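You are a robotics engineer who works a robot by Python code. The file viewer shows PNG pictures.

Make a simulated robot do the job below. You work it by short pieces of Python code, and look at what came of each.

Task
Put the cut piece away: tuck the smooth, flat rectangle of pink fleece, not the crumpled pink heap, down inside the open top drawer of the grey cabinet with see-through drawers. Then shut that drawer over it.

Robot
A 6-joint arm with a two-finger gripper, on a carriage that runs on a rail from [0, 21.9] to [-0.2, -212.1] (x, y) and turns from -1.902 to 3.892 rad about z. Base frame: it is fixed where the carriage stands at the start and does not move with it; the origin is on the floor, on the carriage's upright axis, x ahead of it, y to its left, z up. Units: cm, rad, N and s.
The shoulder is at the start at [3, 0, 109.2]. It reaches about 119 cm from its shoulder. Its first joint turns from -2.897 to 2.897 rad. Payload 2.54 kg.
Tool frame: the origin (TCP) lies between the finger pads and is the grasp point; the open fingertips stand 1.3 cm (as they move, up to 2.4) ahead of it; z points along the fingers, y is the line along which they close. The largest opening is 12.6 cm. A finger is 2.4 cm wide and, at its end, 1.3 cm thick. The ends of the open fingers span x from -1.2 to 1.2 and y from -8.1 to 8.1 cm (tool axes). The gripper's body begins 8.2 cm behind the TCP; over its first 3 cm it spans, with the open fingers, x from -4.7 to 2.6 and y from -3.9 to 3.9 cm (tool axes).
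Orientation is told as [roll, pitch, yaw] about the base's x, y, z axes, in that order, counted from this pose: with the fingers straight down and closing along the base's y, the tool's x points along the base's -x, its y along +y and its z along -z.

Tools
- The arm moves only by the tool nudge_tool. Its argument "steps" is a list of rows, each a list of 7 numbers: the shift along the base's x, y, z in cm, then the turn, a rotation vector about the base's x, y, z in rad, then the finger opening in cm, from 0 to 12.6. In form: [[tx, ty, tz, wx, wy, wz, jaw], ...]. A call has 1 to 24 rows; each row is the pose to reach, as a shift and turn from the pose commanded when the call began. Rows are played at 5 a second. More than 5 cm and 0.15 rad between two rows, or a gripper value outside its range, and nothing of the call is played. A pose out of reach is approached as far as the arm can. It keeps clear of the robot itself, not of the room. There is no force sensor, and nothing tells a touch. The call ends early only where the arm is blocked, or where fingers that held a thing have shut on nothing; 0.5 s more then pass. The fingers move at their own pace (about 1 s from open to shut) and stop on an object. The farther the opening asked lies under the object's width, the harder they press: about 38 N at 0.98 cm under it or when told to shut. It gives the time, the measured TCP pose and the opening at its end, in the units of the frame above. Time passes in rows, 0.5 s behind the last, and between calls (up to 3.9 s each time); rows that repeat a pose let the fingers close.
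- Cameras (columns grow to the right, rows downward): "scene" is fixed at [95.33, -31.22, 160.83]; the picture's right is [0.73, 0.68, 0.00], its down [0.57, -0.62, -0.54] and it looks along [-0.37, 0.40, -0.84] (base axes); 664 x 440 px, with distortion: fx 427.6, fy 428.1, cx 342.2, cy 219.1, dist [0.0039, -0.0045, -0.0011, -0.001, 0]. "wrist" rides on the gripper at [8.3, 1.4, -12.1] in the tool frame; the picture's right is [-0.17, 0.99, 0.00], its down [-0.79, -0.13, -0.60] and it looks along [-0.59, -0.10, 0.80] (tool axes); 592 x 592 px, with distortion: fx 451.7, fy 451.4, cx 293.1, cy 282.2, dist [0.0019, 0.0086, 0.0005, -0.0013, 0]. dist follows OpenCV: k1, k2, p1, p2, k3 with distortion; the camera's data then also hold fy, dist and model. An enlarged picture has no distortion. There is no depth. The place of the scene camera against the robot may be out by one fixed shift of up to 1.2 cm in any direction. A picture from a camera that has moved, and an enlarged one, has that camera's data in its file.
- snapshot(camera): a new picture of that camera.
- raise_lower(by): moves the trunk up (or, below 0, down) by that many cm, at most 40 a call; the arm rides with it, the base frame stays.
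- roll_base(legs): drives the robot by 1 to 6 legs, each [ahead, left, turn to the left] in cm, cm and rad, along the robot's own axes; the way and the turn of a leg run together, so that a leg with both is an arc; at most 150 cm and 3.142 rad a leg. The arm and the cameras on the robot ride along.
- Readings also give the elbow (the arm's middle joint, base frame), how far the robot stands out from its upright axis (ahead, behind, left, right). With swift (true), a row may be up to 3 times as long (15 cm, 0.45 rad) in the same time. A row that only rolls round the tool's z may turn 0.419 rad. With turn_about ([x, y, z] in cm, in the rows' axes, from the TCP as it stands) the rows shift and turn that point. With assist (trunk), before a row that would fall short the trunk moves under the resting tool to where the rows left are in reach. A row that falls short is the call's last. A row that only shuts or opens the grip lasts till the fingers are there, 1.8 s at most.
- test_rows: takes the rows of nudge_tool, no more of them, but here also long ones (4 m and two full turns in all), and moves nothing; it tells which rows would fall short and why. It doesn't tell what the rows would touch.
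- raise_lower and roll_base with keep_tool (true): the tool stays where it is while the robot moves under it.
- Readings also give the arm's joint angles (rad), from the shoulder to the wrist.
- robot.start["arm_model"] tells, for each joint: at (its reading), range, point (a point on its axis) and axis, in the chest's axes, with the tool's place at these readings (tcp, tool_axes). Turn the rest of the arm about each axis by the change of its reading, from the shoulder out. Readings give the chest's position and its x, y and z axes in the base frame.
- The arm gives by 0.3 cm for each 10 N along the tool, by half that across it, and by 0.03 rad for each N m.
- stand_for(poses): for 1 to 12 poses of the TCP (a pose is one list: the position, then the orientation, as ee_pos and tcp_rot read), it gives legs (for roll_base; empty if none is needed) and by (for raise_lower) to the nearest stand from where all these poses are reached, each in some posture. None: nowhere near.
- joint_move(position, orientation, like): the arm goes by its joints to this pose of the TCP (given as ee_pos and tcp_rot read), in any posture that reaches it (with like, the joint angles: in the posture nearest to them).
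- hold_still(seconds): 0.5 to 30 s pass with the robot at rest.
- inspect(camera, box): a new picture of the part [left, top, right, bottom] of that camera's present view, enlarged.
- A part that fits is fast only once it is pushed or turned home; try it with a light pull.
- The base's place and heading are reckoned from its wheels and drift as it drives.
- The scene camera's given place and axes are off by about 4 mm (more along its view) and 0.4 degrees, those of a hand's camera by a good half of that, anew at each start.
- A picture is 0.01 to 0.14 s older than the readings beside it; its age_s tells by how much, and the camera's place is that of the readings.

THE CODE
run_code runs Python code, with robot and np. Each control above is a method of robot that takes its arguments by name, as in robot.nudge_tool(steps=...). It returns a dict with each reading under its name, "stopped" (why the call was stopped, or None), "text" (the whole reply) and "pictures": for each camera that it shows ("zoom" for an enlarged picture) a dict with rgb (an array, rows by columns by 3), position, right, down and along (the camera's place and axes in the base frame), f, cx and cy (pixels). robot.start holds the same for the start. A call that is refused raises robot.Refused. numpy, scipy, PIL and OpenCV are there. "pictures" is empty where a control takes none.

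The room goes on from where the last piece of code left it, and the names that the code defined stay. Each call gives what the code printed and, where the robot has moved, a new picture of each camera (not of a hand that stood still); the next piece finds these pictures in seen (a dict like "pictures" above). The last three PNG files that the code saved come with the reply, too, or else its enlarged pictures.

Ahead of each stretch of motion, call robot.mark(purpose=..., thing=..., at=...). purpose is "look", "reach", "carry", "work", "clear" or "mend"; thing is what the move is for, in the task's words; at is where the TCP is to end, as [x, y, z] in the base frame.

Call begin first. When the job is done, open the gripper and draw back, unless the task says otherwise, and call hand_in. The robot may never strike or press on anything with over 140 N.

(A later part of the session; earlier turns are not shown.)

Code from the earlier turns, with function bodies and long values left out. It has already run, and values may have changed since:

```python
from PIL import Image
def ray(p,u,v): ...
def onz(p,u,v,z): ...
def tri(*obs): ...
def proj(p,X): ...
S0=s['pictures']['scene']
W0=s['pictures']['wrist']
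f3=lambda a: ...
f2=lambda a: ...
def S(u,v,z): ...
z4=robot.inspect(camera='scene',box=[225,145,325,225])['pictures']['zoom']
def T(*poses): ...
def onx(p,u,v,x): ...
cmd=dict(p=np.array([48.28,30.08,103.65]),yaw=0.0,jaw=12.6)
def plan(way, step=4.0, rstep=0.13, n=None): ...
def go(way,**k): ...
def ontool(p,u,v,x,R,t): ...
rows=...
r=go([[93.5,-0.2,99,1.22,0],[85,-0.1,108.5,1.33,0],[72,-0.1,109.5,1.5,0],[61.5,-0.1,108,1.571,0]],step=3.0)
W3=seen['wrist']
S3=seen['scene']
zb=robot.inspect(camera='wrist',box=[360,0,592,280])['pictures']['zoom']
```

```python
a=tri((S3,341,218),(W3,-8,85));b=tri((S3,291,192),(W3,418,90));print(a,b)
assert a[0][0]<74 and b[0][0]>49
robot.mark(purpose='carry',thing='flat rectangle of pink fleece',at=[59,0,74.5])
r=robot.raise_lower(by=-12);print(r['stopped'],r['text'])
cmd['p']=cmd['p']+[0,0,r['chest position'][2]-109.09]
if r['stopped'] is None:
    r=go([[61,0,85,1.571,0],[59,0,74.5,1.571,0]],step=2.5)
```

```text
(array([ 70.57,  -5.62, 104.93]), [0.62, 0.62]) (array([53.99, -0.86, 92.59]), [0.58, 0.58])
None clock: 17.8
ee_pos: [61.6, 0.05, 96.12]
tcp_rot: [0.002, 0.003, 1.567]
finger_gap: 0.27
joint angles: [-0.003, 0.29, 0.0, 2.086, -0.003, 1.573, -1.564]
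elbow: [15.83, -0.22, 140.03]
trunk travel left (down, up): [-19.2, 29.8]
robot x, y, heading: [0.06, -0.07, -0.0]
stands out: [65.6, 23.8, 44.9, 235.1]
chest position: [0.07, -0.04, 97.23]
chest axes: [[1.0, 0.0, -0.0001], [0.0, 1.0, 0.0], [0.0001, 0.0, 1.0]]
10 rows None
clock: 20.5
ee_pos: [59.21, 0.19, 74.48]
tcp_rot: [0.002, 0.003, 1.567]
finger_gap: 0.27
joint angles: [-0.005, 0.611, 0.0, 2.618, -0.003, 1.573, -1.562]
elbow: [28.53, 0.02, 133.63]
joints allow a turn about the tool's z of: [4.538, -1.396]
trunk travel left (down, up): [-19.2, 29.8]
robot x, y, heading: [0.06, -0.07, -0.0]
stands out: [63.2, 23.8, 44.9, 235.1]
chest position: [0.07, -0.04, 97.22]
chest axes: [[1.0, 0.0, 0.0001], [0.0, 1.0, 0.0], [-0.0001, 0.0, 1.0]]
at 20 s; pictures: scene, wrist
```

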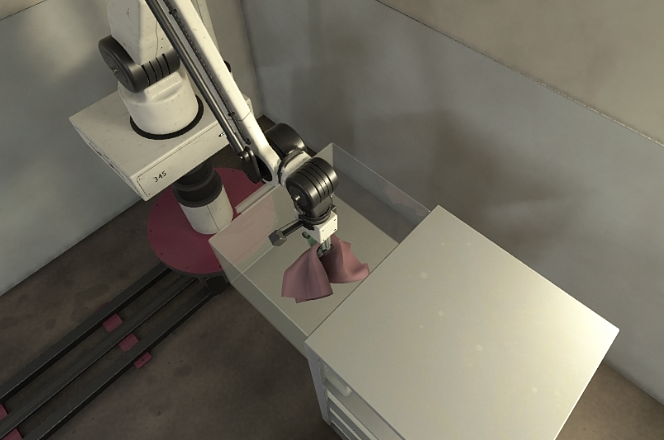

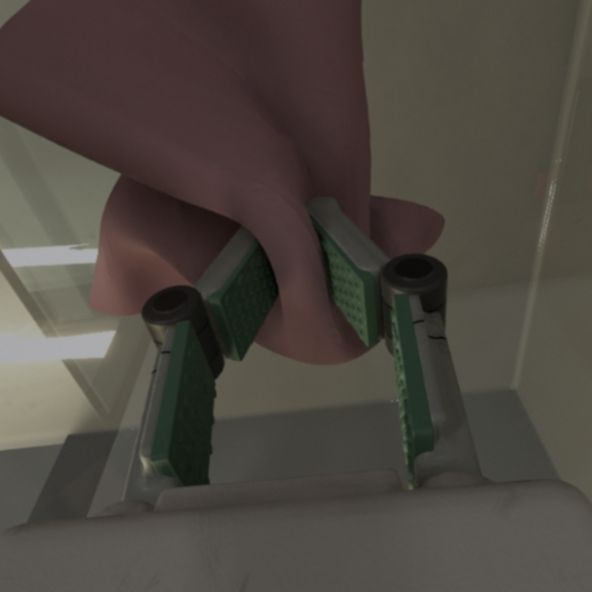

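```python
robot.mark(purpose='clear',thing='flat rectangle of pink fleece',at=[57.5,0,91])
r=robot.nudge_tool(steps=[[0,0,0,0,0,0,6.5]]);cmd['jaw']=6.5;print(r['stopped'],r['finger_gap'])
r=go([[59,0,83,1.571,6.5],[57.5,0,91,1.35,6.5]],step=3.2)
```

```text
None 6.37
7 rows None
clock: 23.4
ee_pos: [57.66, 0.33, 90.93]
tcp_rot: [-0.001, -0.001, 1.351]
finger_gap: 6.37
joint angles: [-0.005, 0.276, 0.0, 2.239, 0.0, 1.571, -1.346]
elbow: [15.39, 0.16, 140.07]
joints allow a turn about the tool's z of: [4.363, -1.571]
trunk travel left (down, up): [-19.2, 29.8]
robot x, y, heading: [0.06, -0.07, -0.0]
stands out: [63.2, 23.8, 44.9, 235.1]
chest position: [0.07, -0.04, 97.22]
chest axes: [[1.0, 0.0, 0.0], [0.0, 1.0, 0.0], [0.0, 0.0, 1.0]]
at 23 s; pictures: scene, wrist
```

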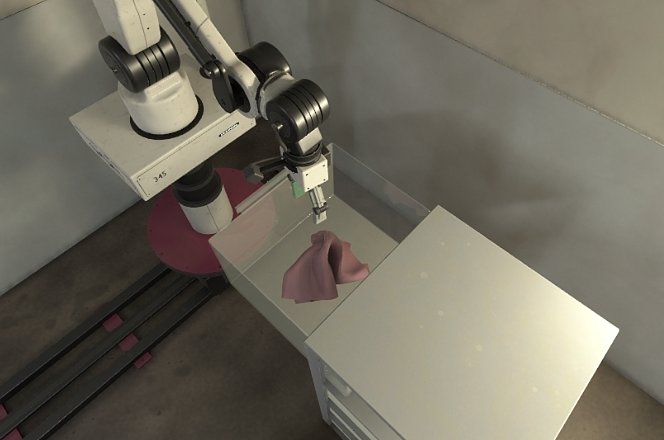

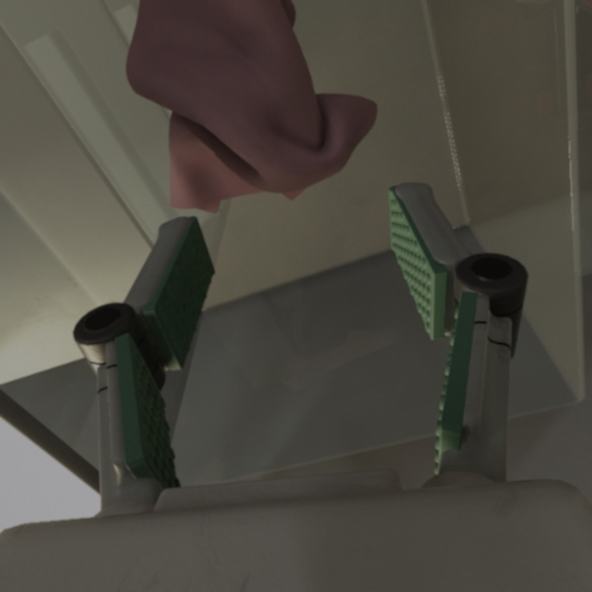

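```python
W4=seen['wrist'];S4=seen['scene']
za=robot.inspect(camera='wrist',box=[0,0,250,250])['pictures']['zoom']
def enh(rgb,box,k,name):
    a=rgb[box[1]:box[3],box[0]:box[2]].astype(float);lo,hi=np.percentile(a,1),np.percentile(a,99.5)
    a=np.clip((a-lo)/(hi-lo),0,1)*255
    Image.fromarray(a.astype('uint8')).resize((a.shape[1]*k,a.shape[0]*k),Image.BICUBIC).save(name)
enh(za['rgb'],(0,0,592,592),2,'a.png')
enh(W0['rgb'],(50,110,310,440),4,'b.png')
enh(W4['rgb'],(0,0,592,592),2,'c.png')
print('handle',tri((z4,452,79),(zb,432,353)),tri((z4,493,107),(zb,365,362)))
print([onz(z4,*a,85.1).round(2) for a in [(452,79),(110,344),(493,107),(155,383)]],onz(zb,432,353,85.1),onz(zb,480,0,85.1))
```

```text
handle (array([44.22,  8.7 , 86.19]), [0.12, 0.12]) (array([46.84,  8.48, 86.66]), [0.05, 0.05])
[array([43.48,  9.15, 85.1 ]), array([43.46, -9.19, 85.1 ]), array([45.83,  9.26, 85.1 ]), array([46.14, -9.17, 85.1 ])] [43.70275724  9.37551828 85.1       ] [43.78871668 -2.40395672 85.1       ]
at 23 s; pictures: a.png, b.png, c.png
```

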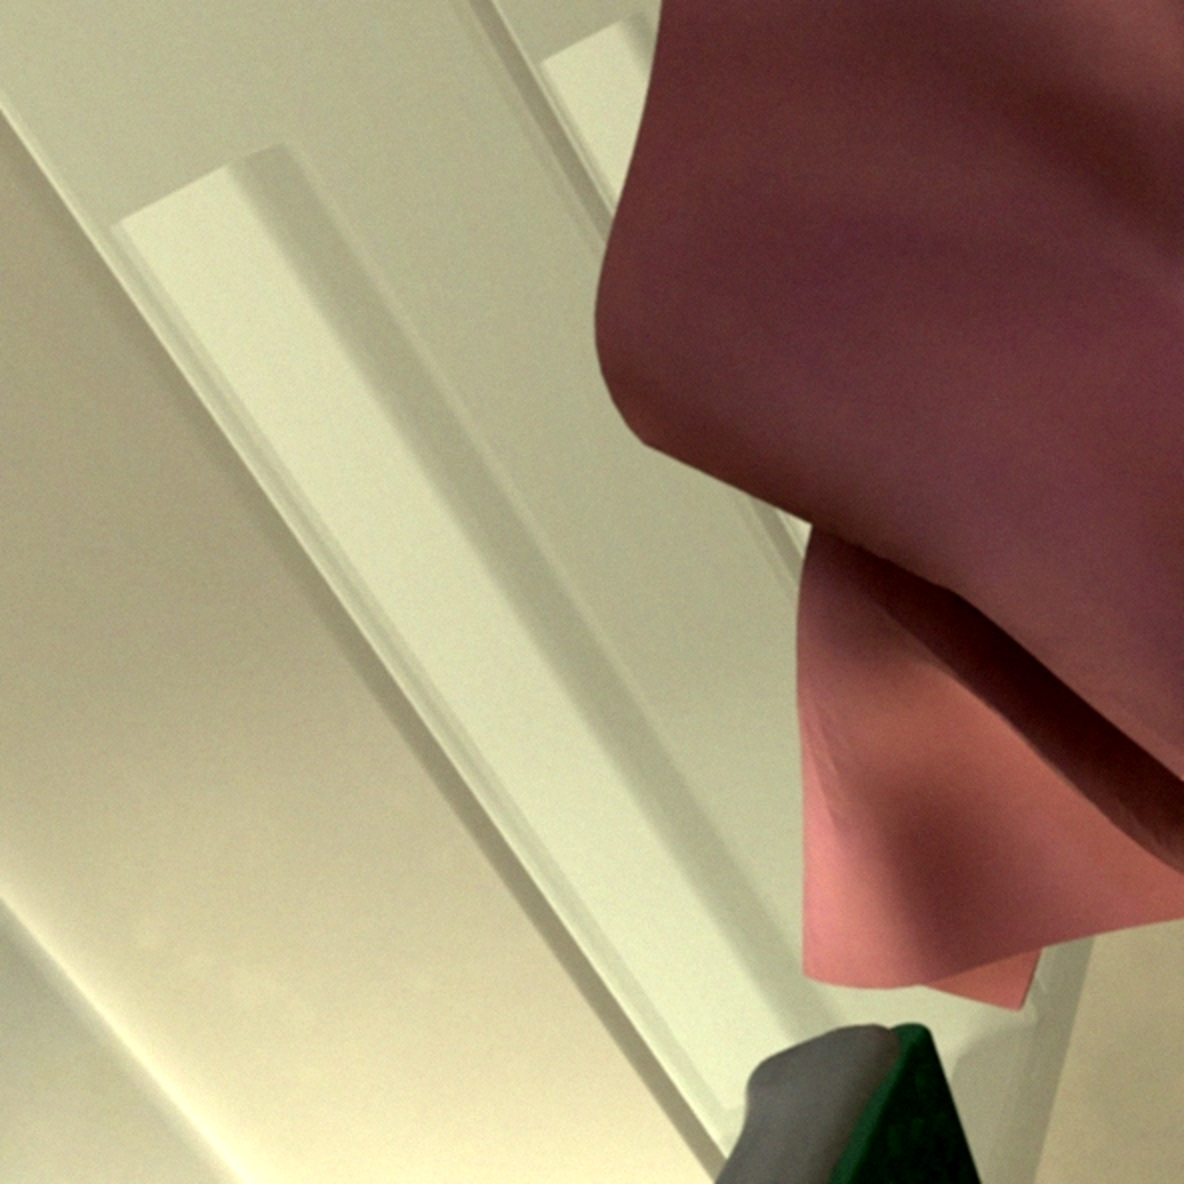

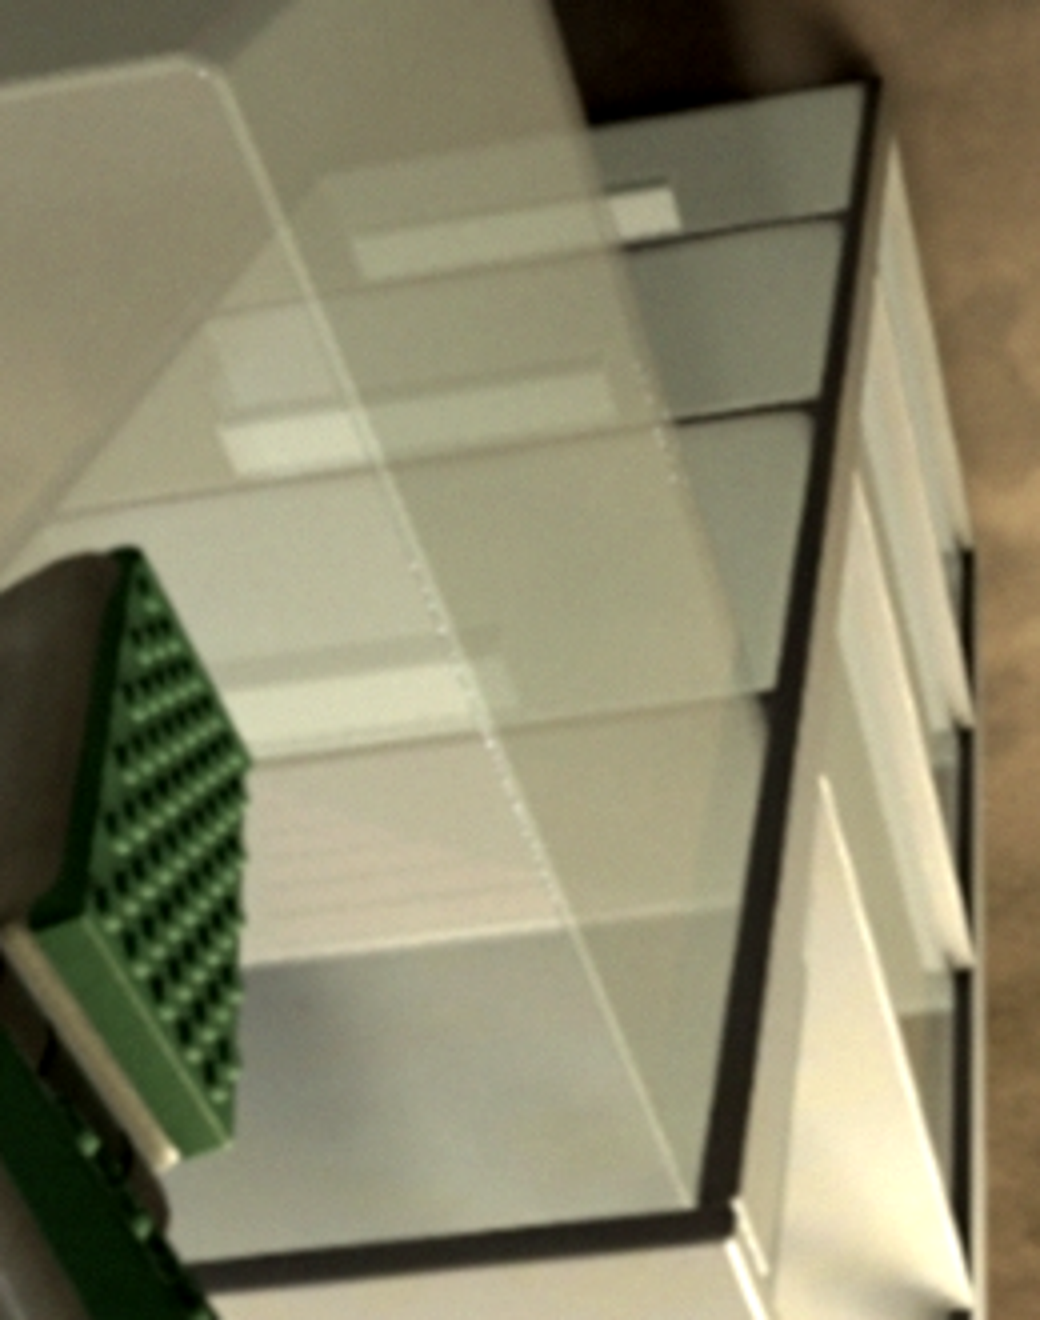

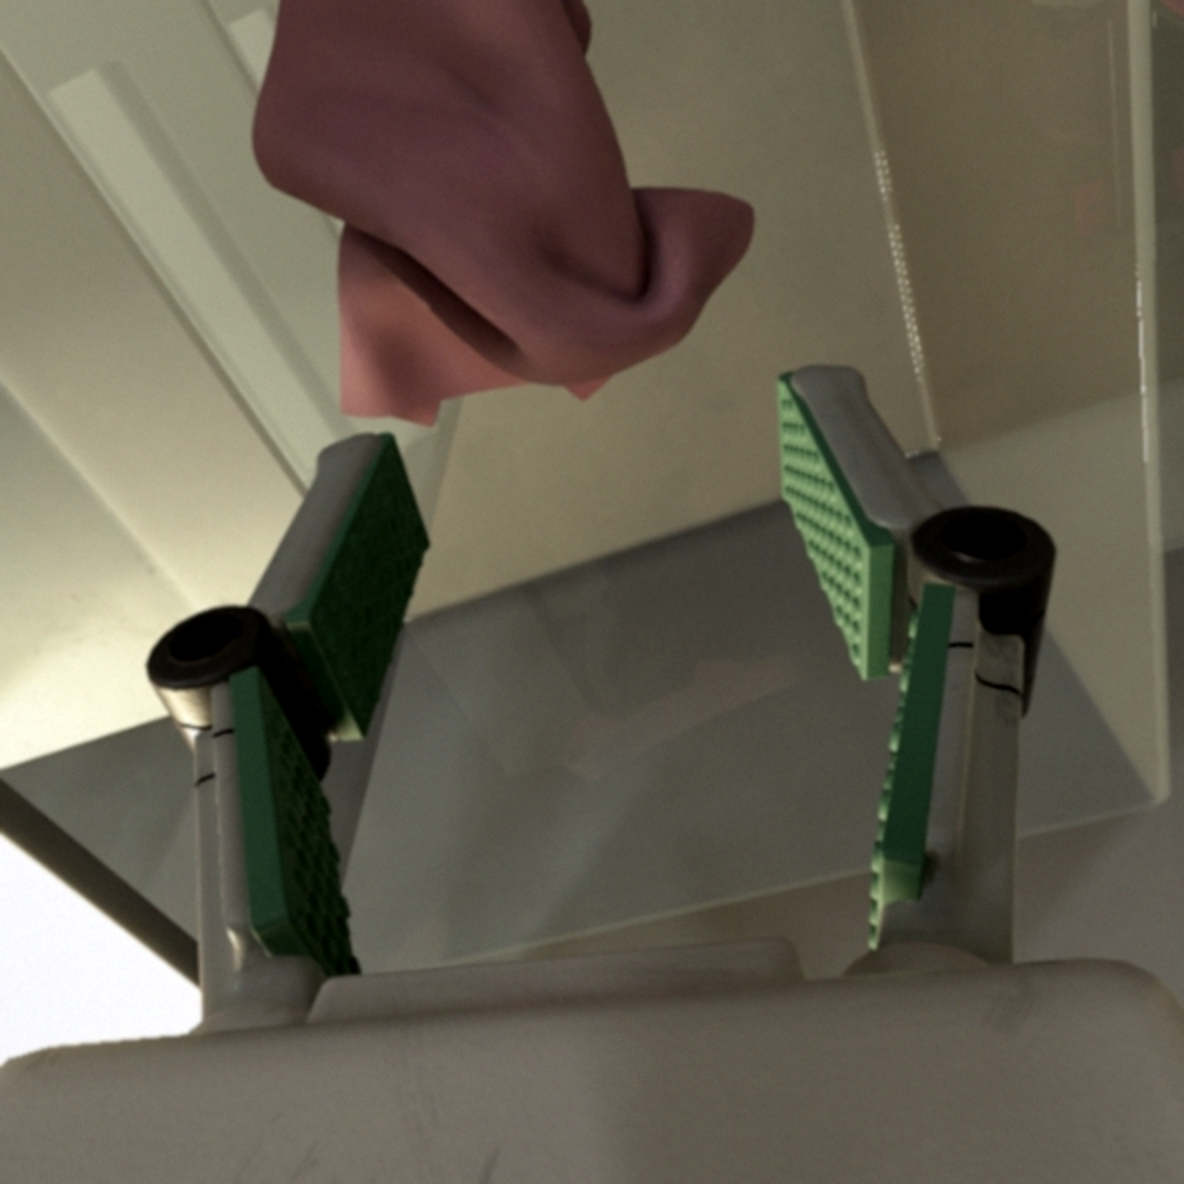

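```python
def ony(p,u,v,y):
    o,r_=ray(p,u,v); return (o+r_*(y-o[1])/r_[1]).round(2)
g=lambda u,v:(50+(u+.5)/4-.5,110+(v+.5)/4-.5)
print('3rd face',tri((za,f2(543),f2(65)),(W0,*g(238,478))),'front',tri((za,f2(612),f2(23)),(W0,*g(218,427))))
for z in (63.5,64,64.5,65):
    print(z,[onz(za,f2(a),f2(b),z).round(2) for a,b in [(122,222),(228,165),(790,1030)]],onz(W0,*g(460,662),z).round(2))
print('lip',onx(za,f2(290),f2(143),73.3))
print('cloth top',tri((S4,324,231),(W4,300,172)))
Q,rows=plan([[44,0,91.5,0.4,4],[40.3,0,89,0.08,4],[40.3,0,84.5,0,4]],step=3.2)
print(len(rows),robot.test_rows(steps=rows+[[*(np.array([72.5,0,84.5])-cmd['p']),0,0,-cmd['yaw'],4]])['text'])
print(Q.round(2))
```

```text
3rd face (array([75.93, -9.2 , 42.68]), [0.06, 0.06]) front (array([73.84, -9.39, 41.98]), [0.31, 0.31])
63.5 [array([76.42, -9.31, 63.5 ]), array([74.21, -9.32, 63.5 ]), array([74.15,  7.97, 63.5 ])] [74.07  7.09 63.5 ]
64 [array([76.14, -9.29, 64.  ]), array([73.97, -9.3 , 64.  ]), array([73.9 ,  7.78, 64.  ])] [73.75  7.32 64.  ]
64.5 [array([75.86, -9.26, 64.5 ]), array([73.72, -9.28, 64.5 ]), array([73.65,  7.58, 64.5 ])] [73.42  7.56 64.5 ]
65 [array([75.59, -9.24, 65.  ]), array([73.47, -9.25, 65.  ]), array([73.4 ,  7.39, 65.  ])] [73.1   7.79 65.  ]
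lip [73.3        -9.22353108 62.99125778]
cloth top (array([58.19,  2.73, 77.64]), [0.07, 0.07])
13 every row is in reach
[[5.653e+01 0.000e+00 9.109e+01 1.290e+00 6.230e+00]
 [5.464e+01 0.000e+00 9.124e+01 1.170e+00 5.710e+00]
 [5.281e+01 0.000e+00 9.134e+01 1.050e+00 5.250e+00]
 [5.105e+01 0.000e+00 9.142e+01 9.300e-01 4.850e+00]
 [4.934e+01 0.000e+00 9.146e+01 8.100e-01 4.520e+00]
 [4.769e+01 0.000e+00 9.149e+01 6.800e-01 4.260e+00]
 [4.608e+01 0.000e+00 9.150e+01 5.600e-01 4.090e+00]
 [4.453e+01 0.000e+00 9.150e+01 4.400e-01 4.010e+00]
 [4.287e+01 0.000e+00 9.130e+01 3.100e-01 4.000e+00]
 [4.112e+01 0.000e+00 9.037e+01 1.800e-01 4.000e+00]
 [4.030e+01 0.000e+00 8.898e+01 8.000e-02 4.000e+00]
 [4.030e+01 0.000e+00 8.632e+01 2.000e-02 4.000e+00]
 [4.030e+01 0.000e+00 8.450e+01 0.000e+00 4.000e+00]]
at 23 s; pictures: scene, wrist
```

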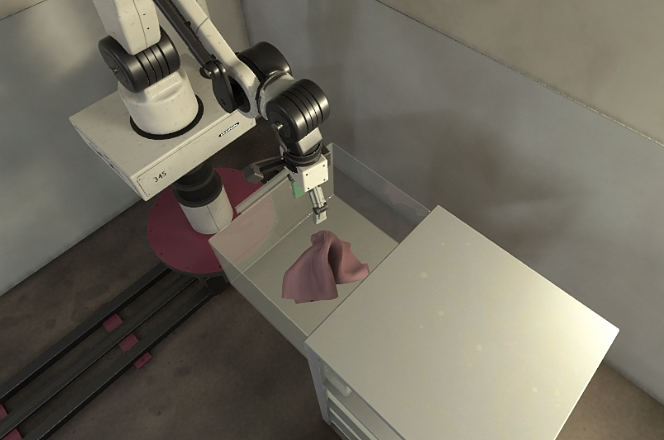

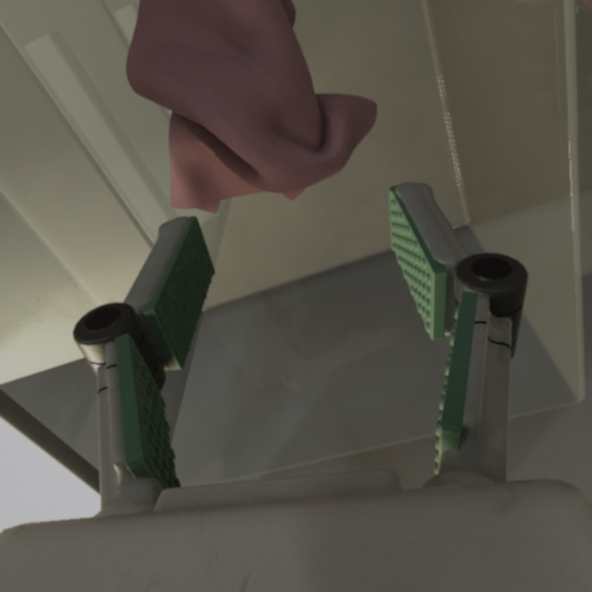

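```python
robot.mark(purpose='reach',thing='top drawer',at=[40.5,0,85])
r=go([[44.5,0,91.5,0.38,6.5],[40.5,0,89.3,0.08,6.5],[40.5,0,85,0,6.5]],step=3.2)
if r and r['stopped'] is None and abs(r['ee_pos'][2]-85)<0.5:
    Image.fromarray(r['pictures']['wrist']['rgb']).save('a.png') if 'wrist' in r['pictures'] else None
    robot.mark(purpose='work',thing='top drawer',at=[71.4,0,85])
    r=go([[71.4,0,85,0,6.5]],step=1.6)
```

```text
13 rows None
clock: 26.5
ee_pos: [40.43, -0.14, 85.02]
tcp_rot: [-0.002, 0.002, -0.001]
finger_gap: 6.37
joint angles: [0.002, 0.068, 0.0, 2.505, -0.002, 1.573, 0.0]
elbow: [6.19, -0.04, 141.72]
joints allow a turn about the tool's z of: [2.967, -2.967]
trunk travel left (down, up): [-19.2, 29.8]
robot x, y, heading: [0.06, -0.07, -0.0]
stands out: [45.3, 23.8, 44.9, 235.1]
chest position: [0.07, -0.04, 97.22]
chest axes: [[1.0, 0.0, 0.0], [0.0, 1.0, 0.0], [0.0, 0.0, 1.0]]
21 rows None
clock: 31.2
ee_pos: [71.44, 0.33, 85.06]
tcp_rot: [0.003, 0.004, -0.002]
finger_gap: 6.37
joint angles: [-0.003, 0.614, 0.0, 2.225, 0.003, 1.574, 0.005]
elbow: [28.85, 0.1, 133.67]
joints allow a turn about the tool's z of: [2.967, -2.967]
trunk travel left (down, up): [-19.2, 29.8]
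robot x, y, heading: [0.06, -0.07, -0.0]
stands out: [76.2, 23.8, 44.9, 235.1]
chest position: [0.05, -0.04, 97.23]
chest axes: [[1.0, 0.0001, 0.0002], [-0.0001, 1.0, 0.0], [-0.0002, 0.0, 1.0]]
at 31 s; pictures: scene, wrist
```

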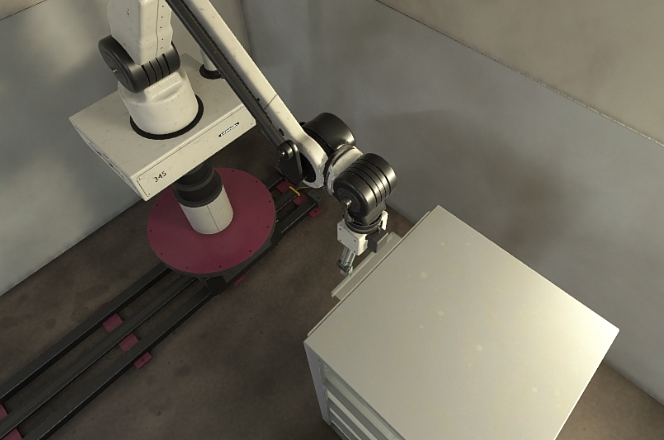

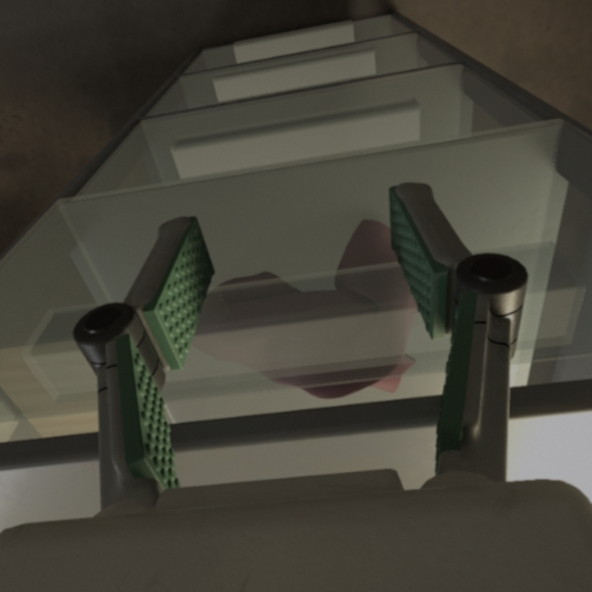

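```python
zc=robot.inspect(camera='scene',box=[290,280,390,356])['pictures']['zoom']
zd=robot.inspect(camera='scene',box=[370,190,470,260])['pictures']['zoom']
for z_ in (zc,zd):
    print([(x,proj(z_,[x,-18.2 if z_ is zc else 17.57,86.4]).round(0)) for x in (74,74.5,75,75.5,75.8)])
```

```text
[(74, array([123., 299.])), (74.5, array([135., 310.])), (75, array([146., 321.])), (75.5, array([158., 332.])), (75.8, array([165., 339.]))]
[(74, array([369., 118.])), (74.5, array([381., 126.])), (75, array([393., 135.])), (75.5, array([406., 144.])), (75.8, array([413., 149.]))]
at 31 s; pictures: 053_zoom.png, 054_zoom.png
```

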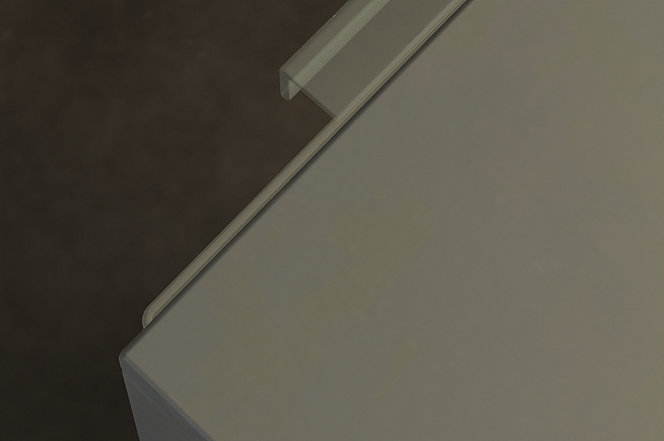

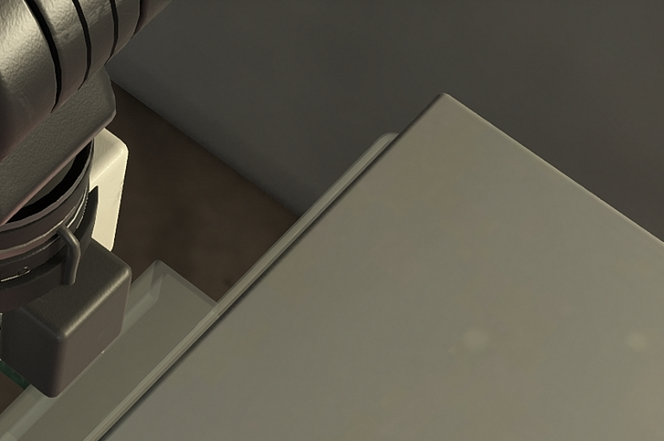

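```python
robot.mark(purpose='work',thing='top drawer',at=[72.55,0,85])
r=go([[72.55,0,85,0,6.5]],n=3)
zc=robot.inspect(camera='scene',box=[290,280,390,356])['pictures']['zoom']
zd=robot.inspect(camera='scene',box=[370,190,470,260])['pictures']['zoom']
```

```text
3 rows None
clock: 32.2
ee_pos: [72.26, 0.35, 84.87]
tcp_rot: [0.003, 0.002, 0.0]
finger_gap: 6.37
joint angles: [-0.003, 0.632, 0.0, 2.215, 0.003, 1.574, 0.003]
elbow: [29.68, 0.04, 133.37]
joints allow a turn about the tool's z of: [2.967, -2.967]
trunk travel left (down, up): [-19.2, 29.8]
robot x, y, heading: [0.06, -0.07, -0.0]
stands out: [77.0, 23.8, 44.9, 235.1]
chest position: [-0.03, -0.05, 97.19]
chest axes: [[1.0, 0.0001, 0.0007], [-0.0001, 1.0, -0.0001], [-0.0007, 0.0001, 1.0]]
at 32 s; pictures: scene, wrist, 057_zoom.png, 058_zoom.png
```

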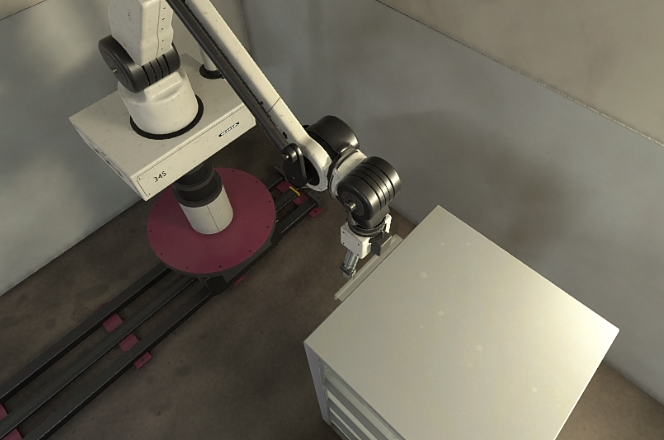

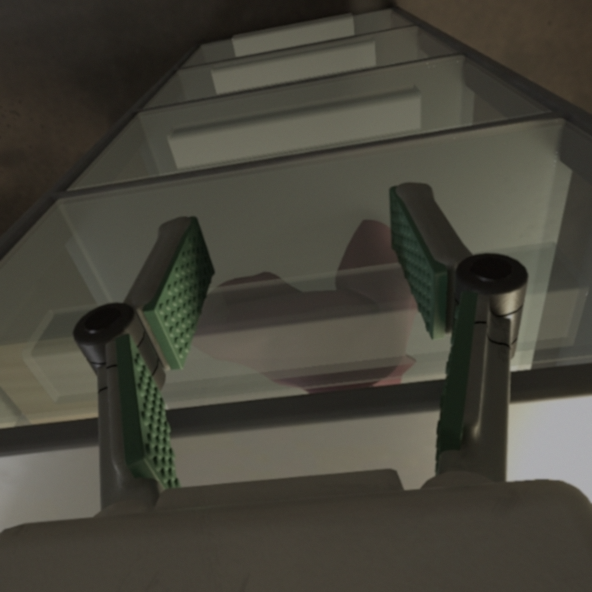

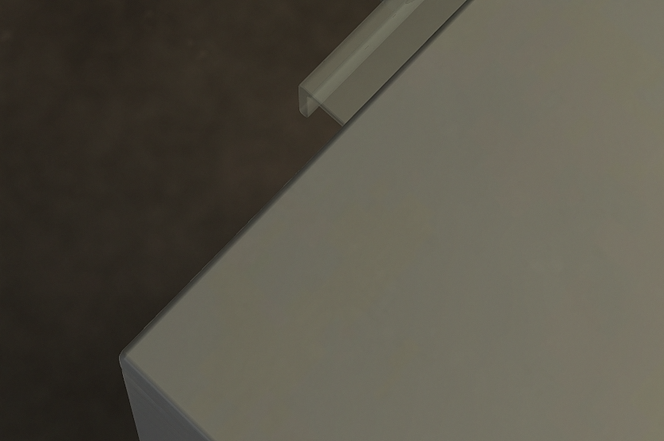

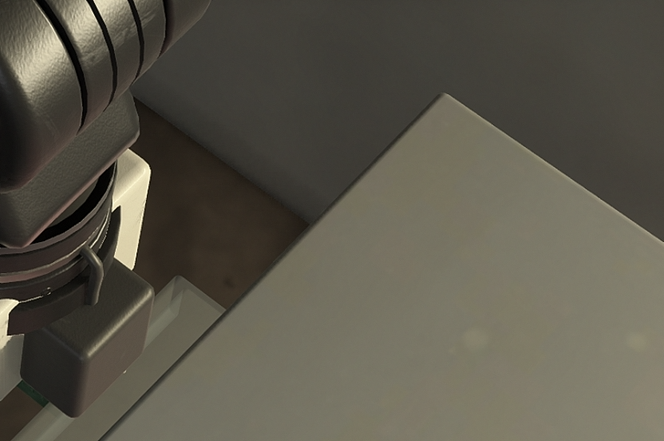

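```python
robot.mark(purpose='clear',thing='top drawer',at=[56,0,93])
r=go([[68,0,85.5,0,6.5],[56,0,93,0,12.6]],step=3.0)
zc=robot.inspect(camera='scene',box=[290,280,390,356])['pictures']['zoom']
```

```text
8 rows None
clock: 34.4
ee_pos: [55.96, 0.12, 92.92]
tcp_rot: [0.003, 0.002, -0.004]
finger_gap: 12.46
joint angles: [-0.002, 0.218, 0.0, 2.201, 0.003, 1.573, 0.005]
elbow: [12.61, -0.08, 140.72]
joints allow a turn about the tool's z of: [2.967, -2.967]
trunk travel left (down, up): [-19.2, 29.8]
robot x, y, heading: [0.06, -0.07, -0.0]
stands out: [60.7, 23.8, 44.9, 235.1]
chest position: [0.02, -0.06, 97.19]
chest axes: [[1.0, 0.0, 0.0001], [0.0, 1.0, 0.0], [-0.0001, 0.0, 1.0]]
at 34 s; pictures: scene, wrist, 062_zoom.png
```

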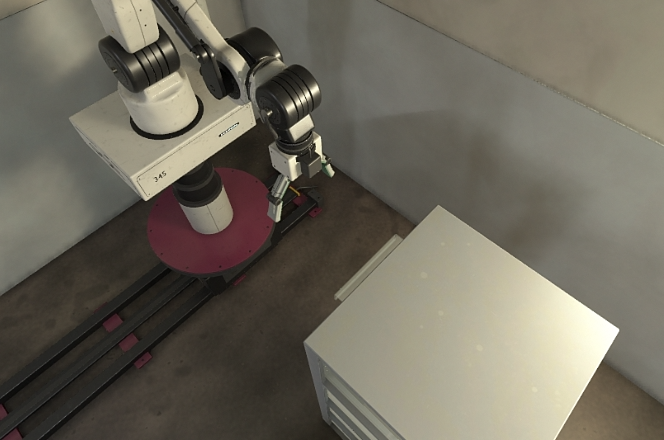

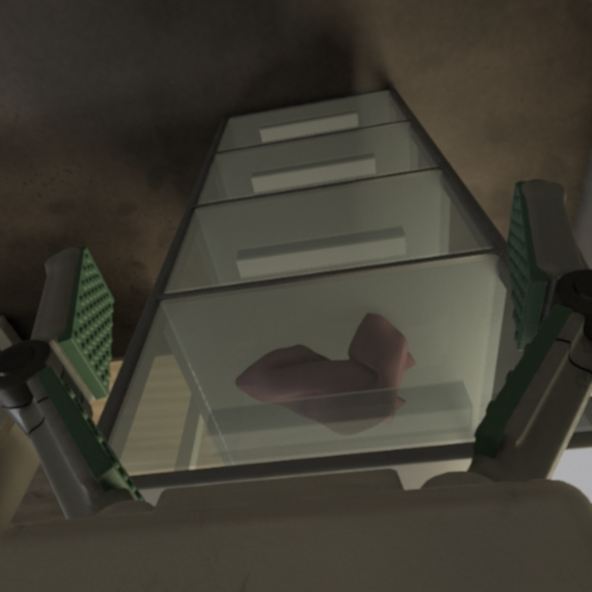

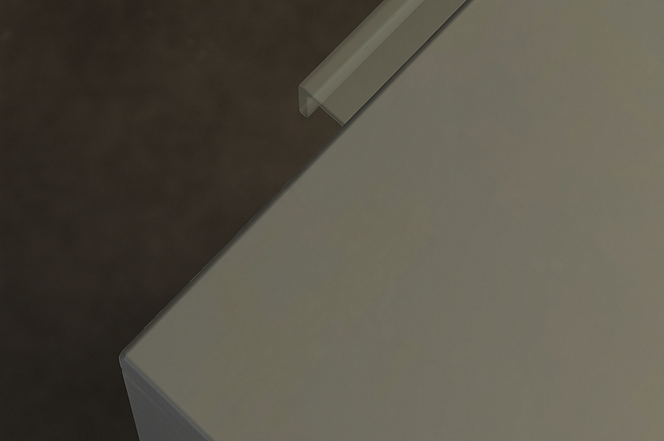

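Request:
hand_in()

```text
Handed in.
```

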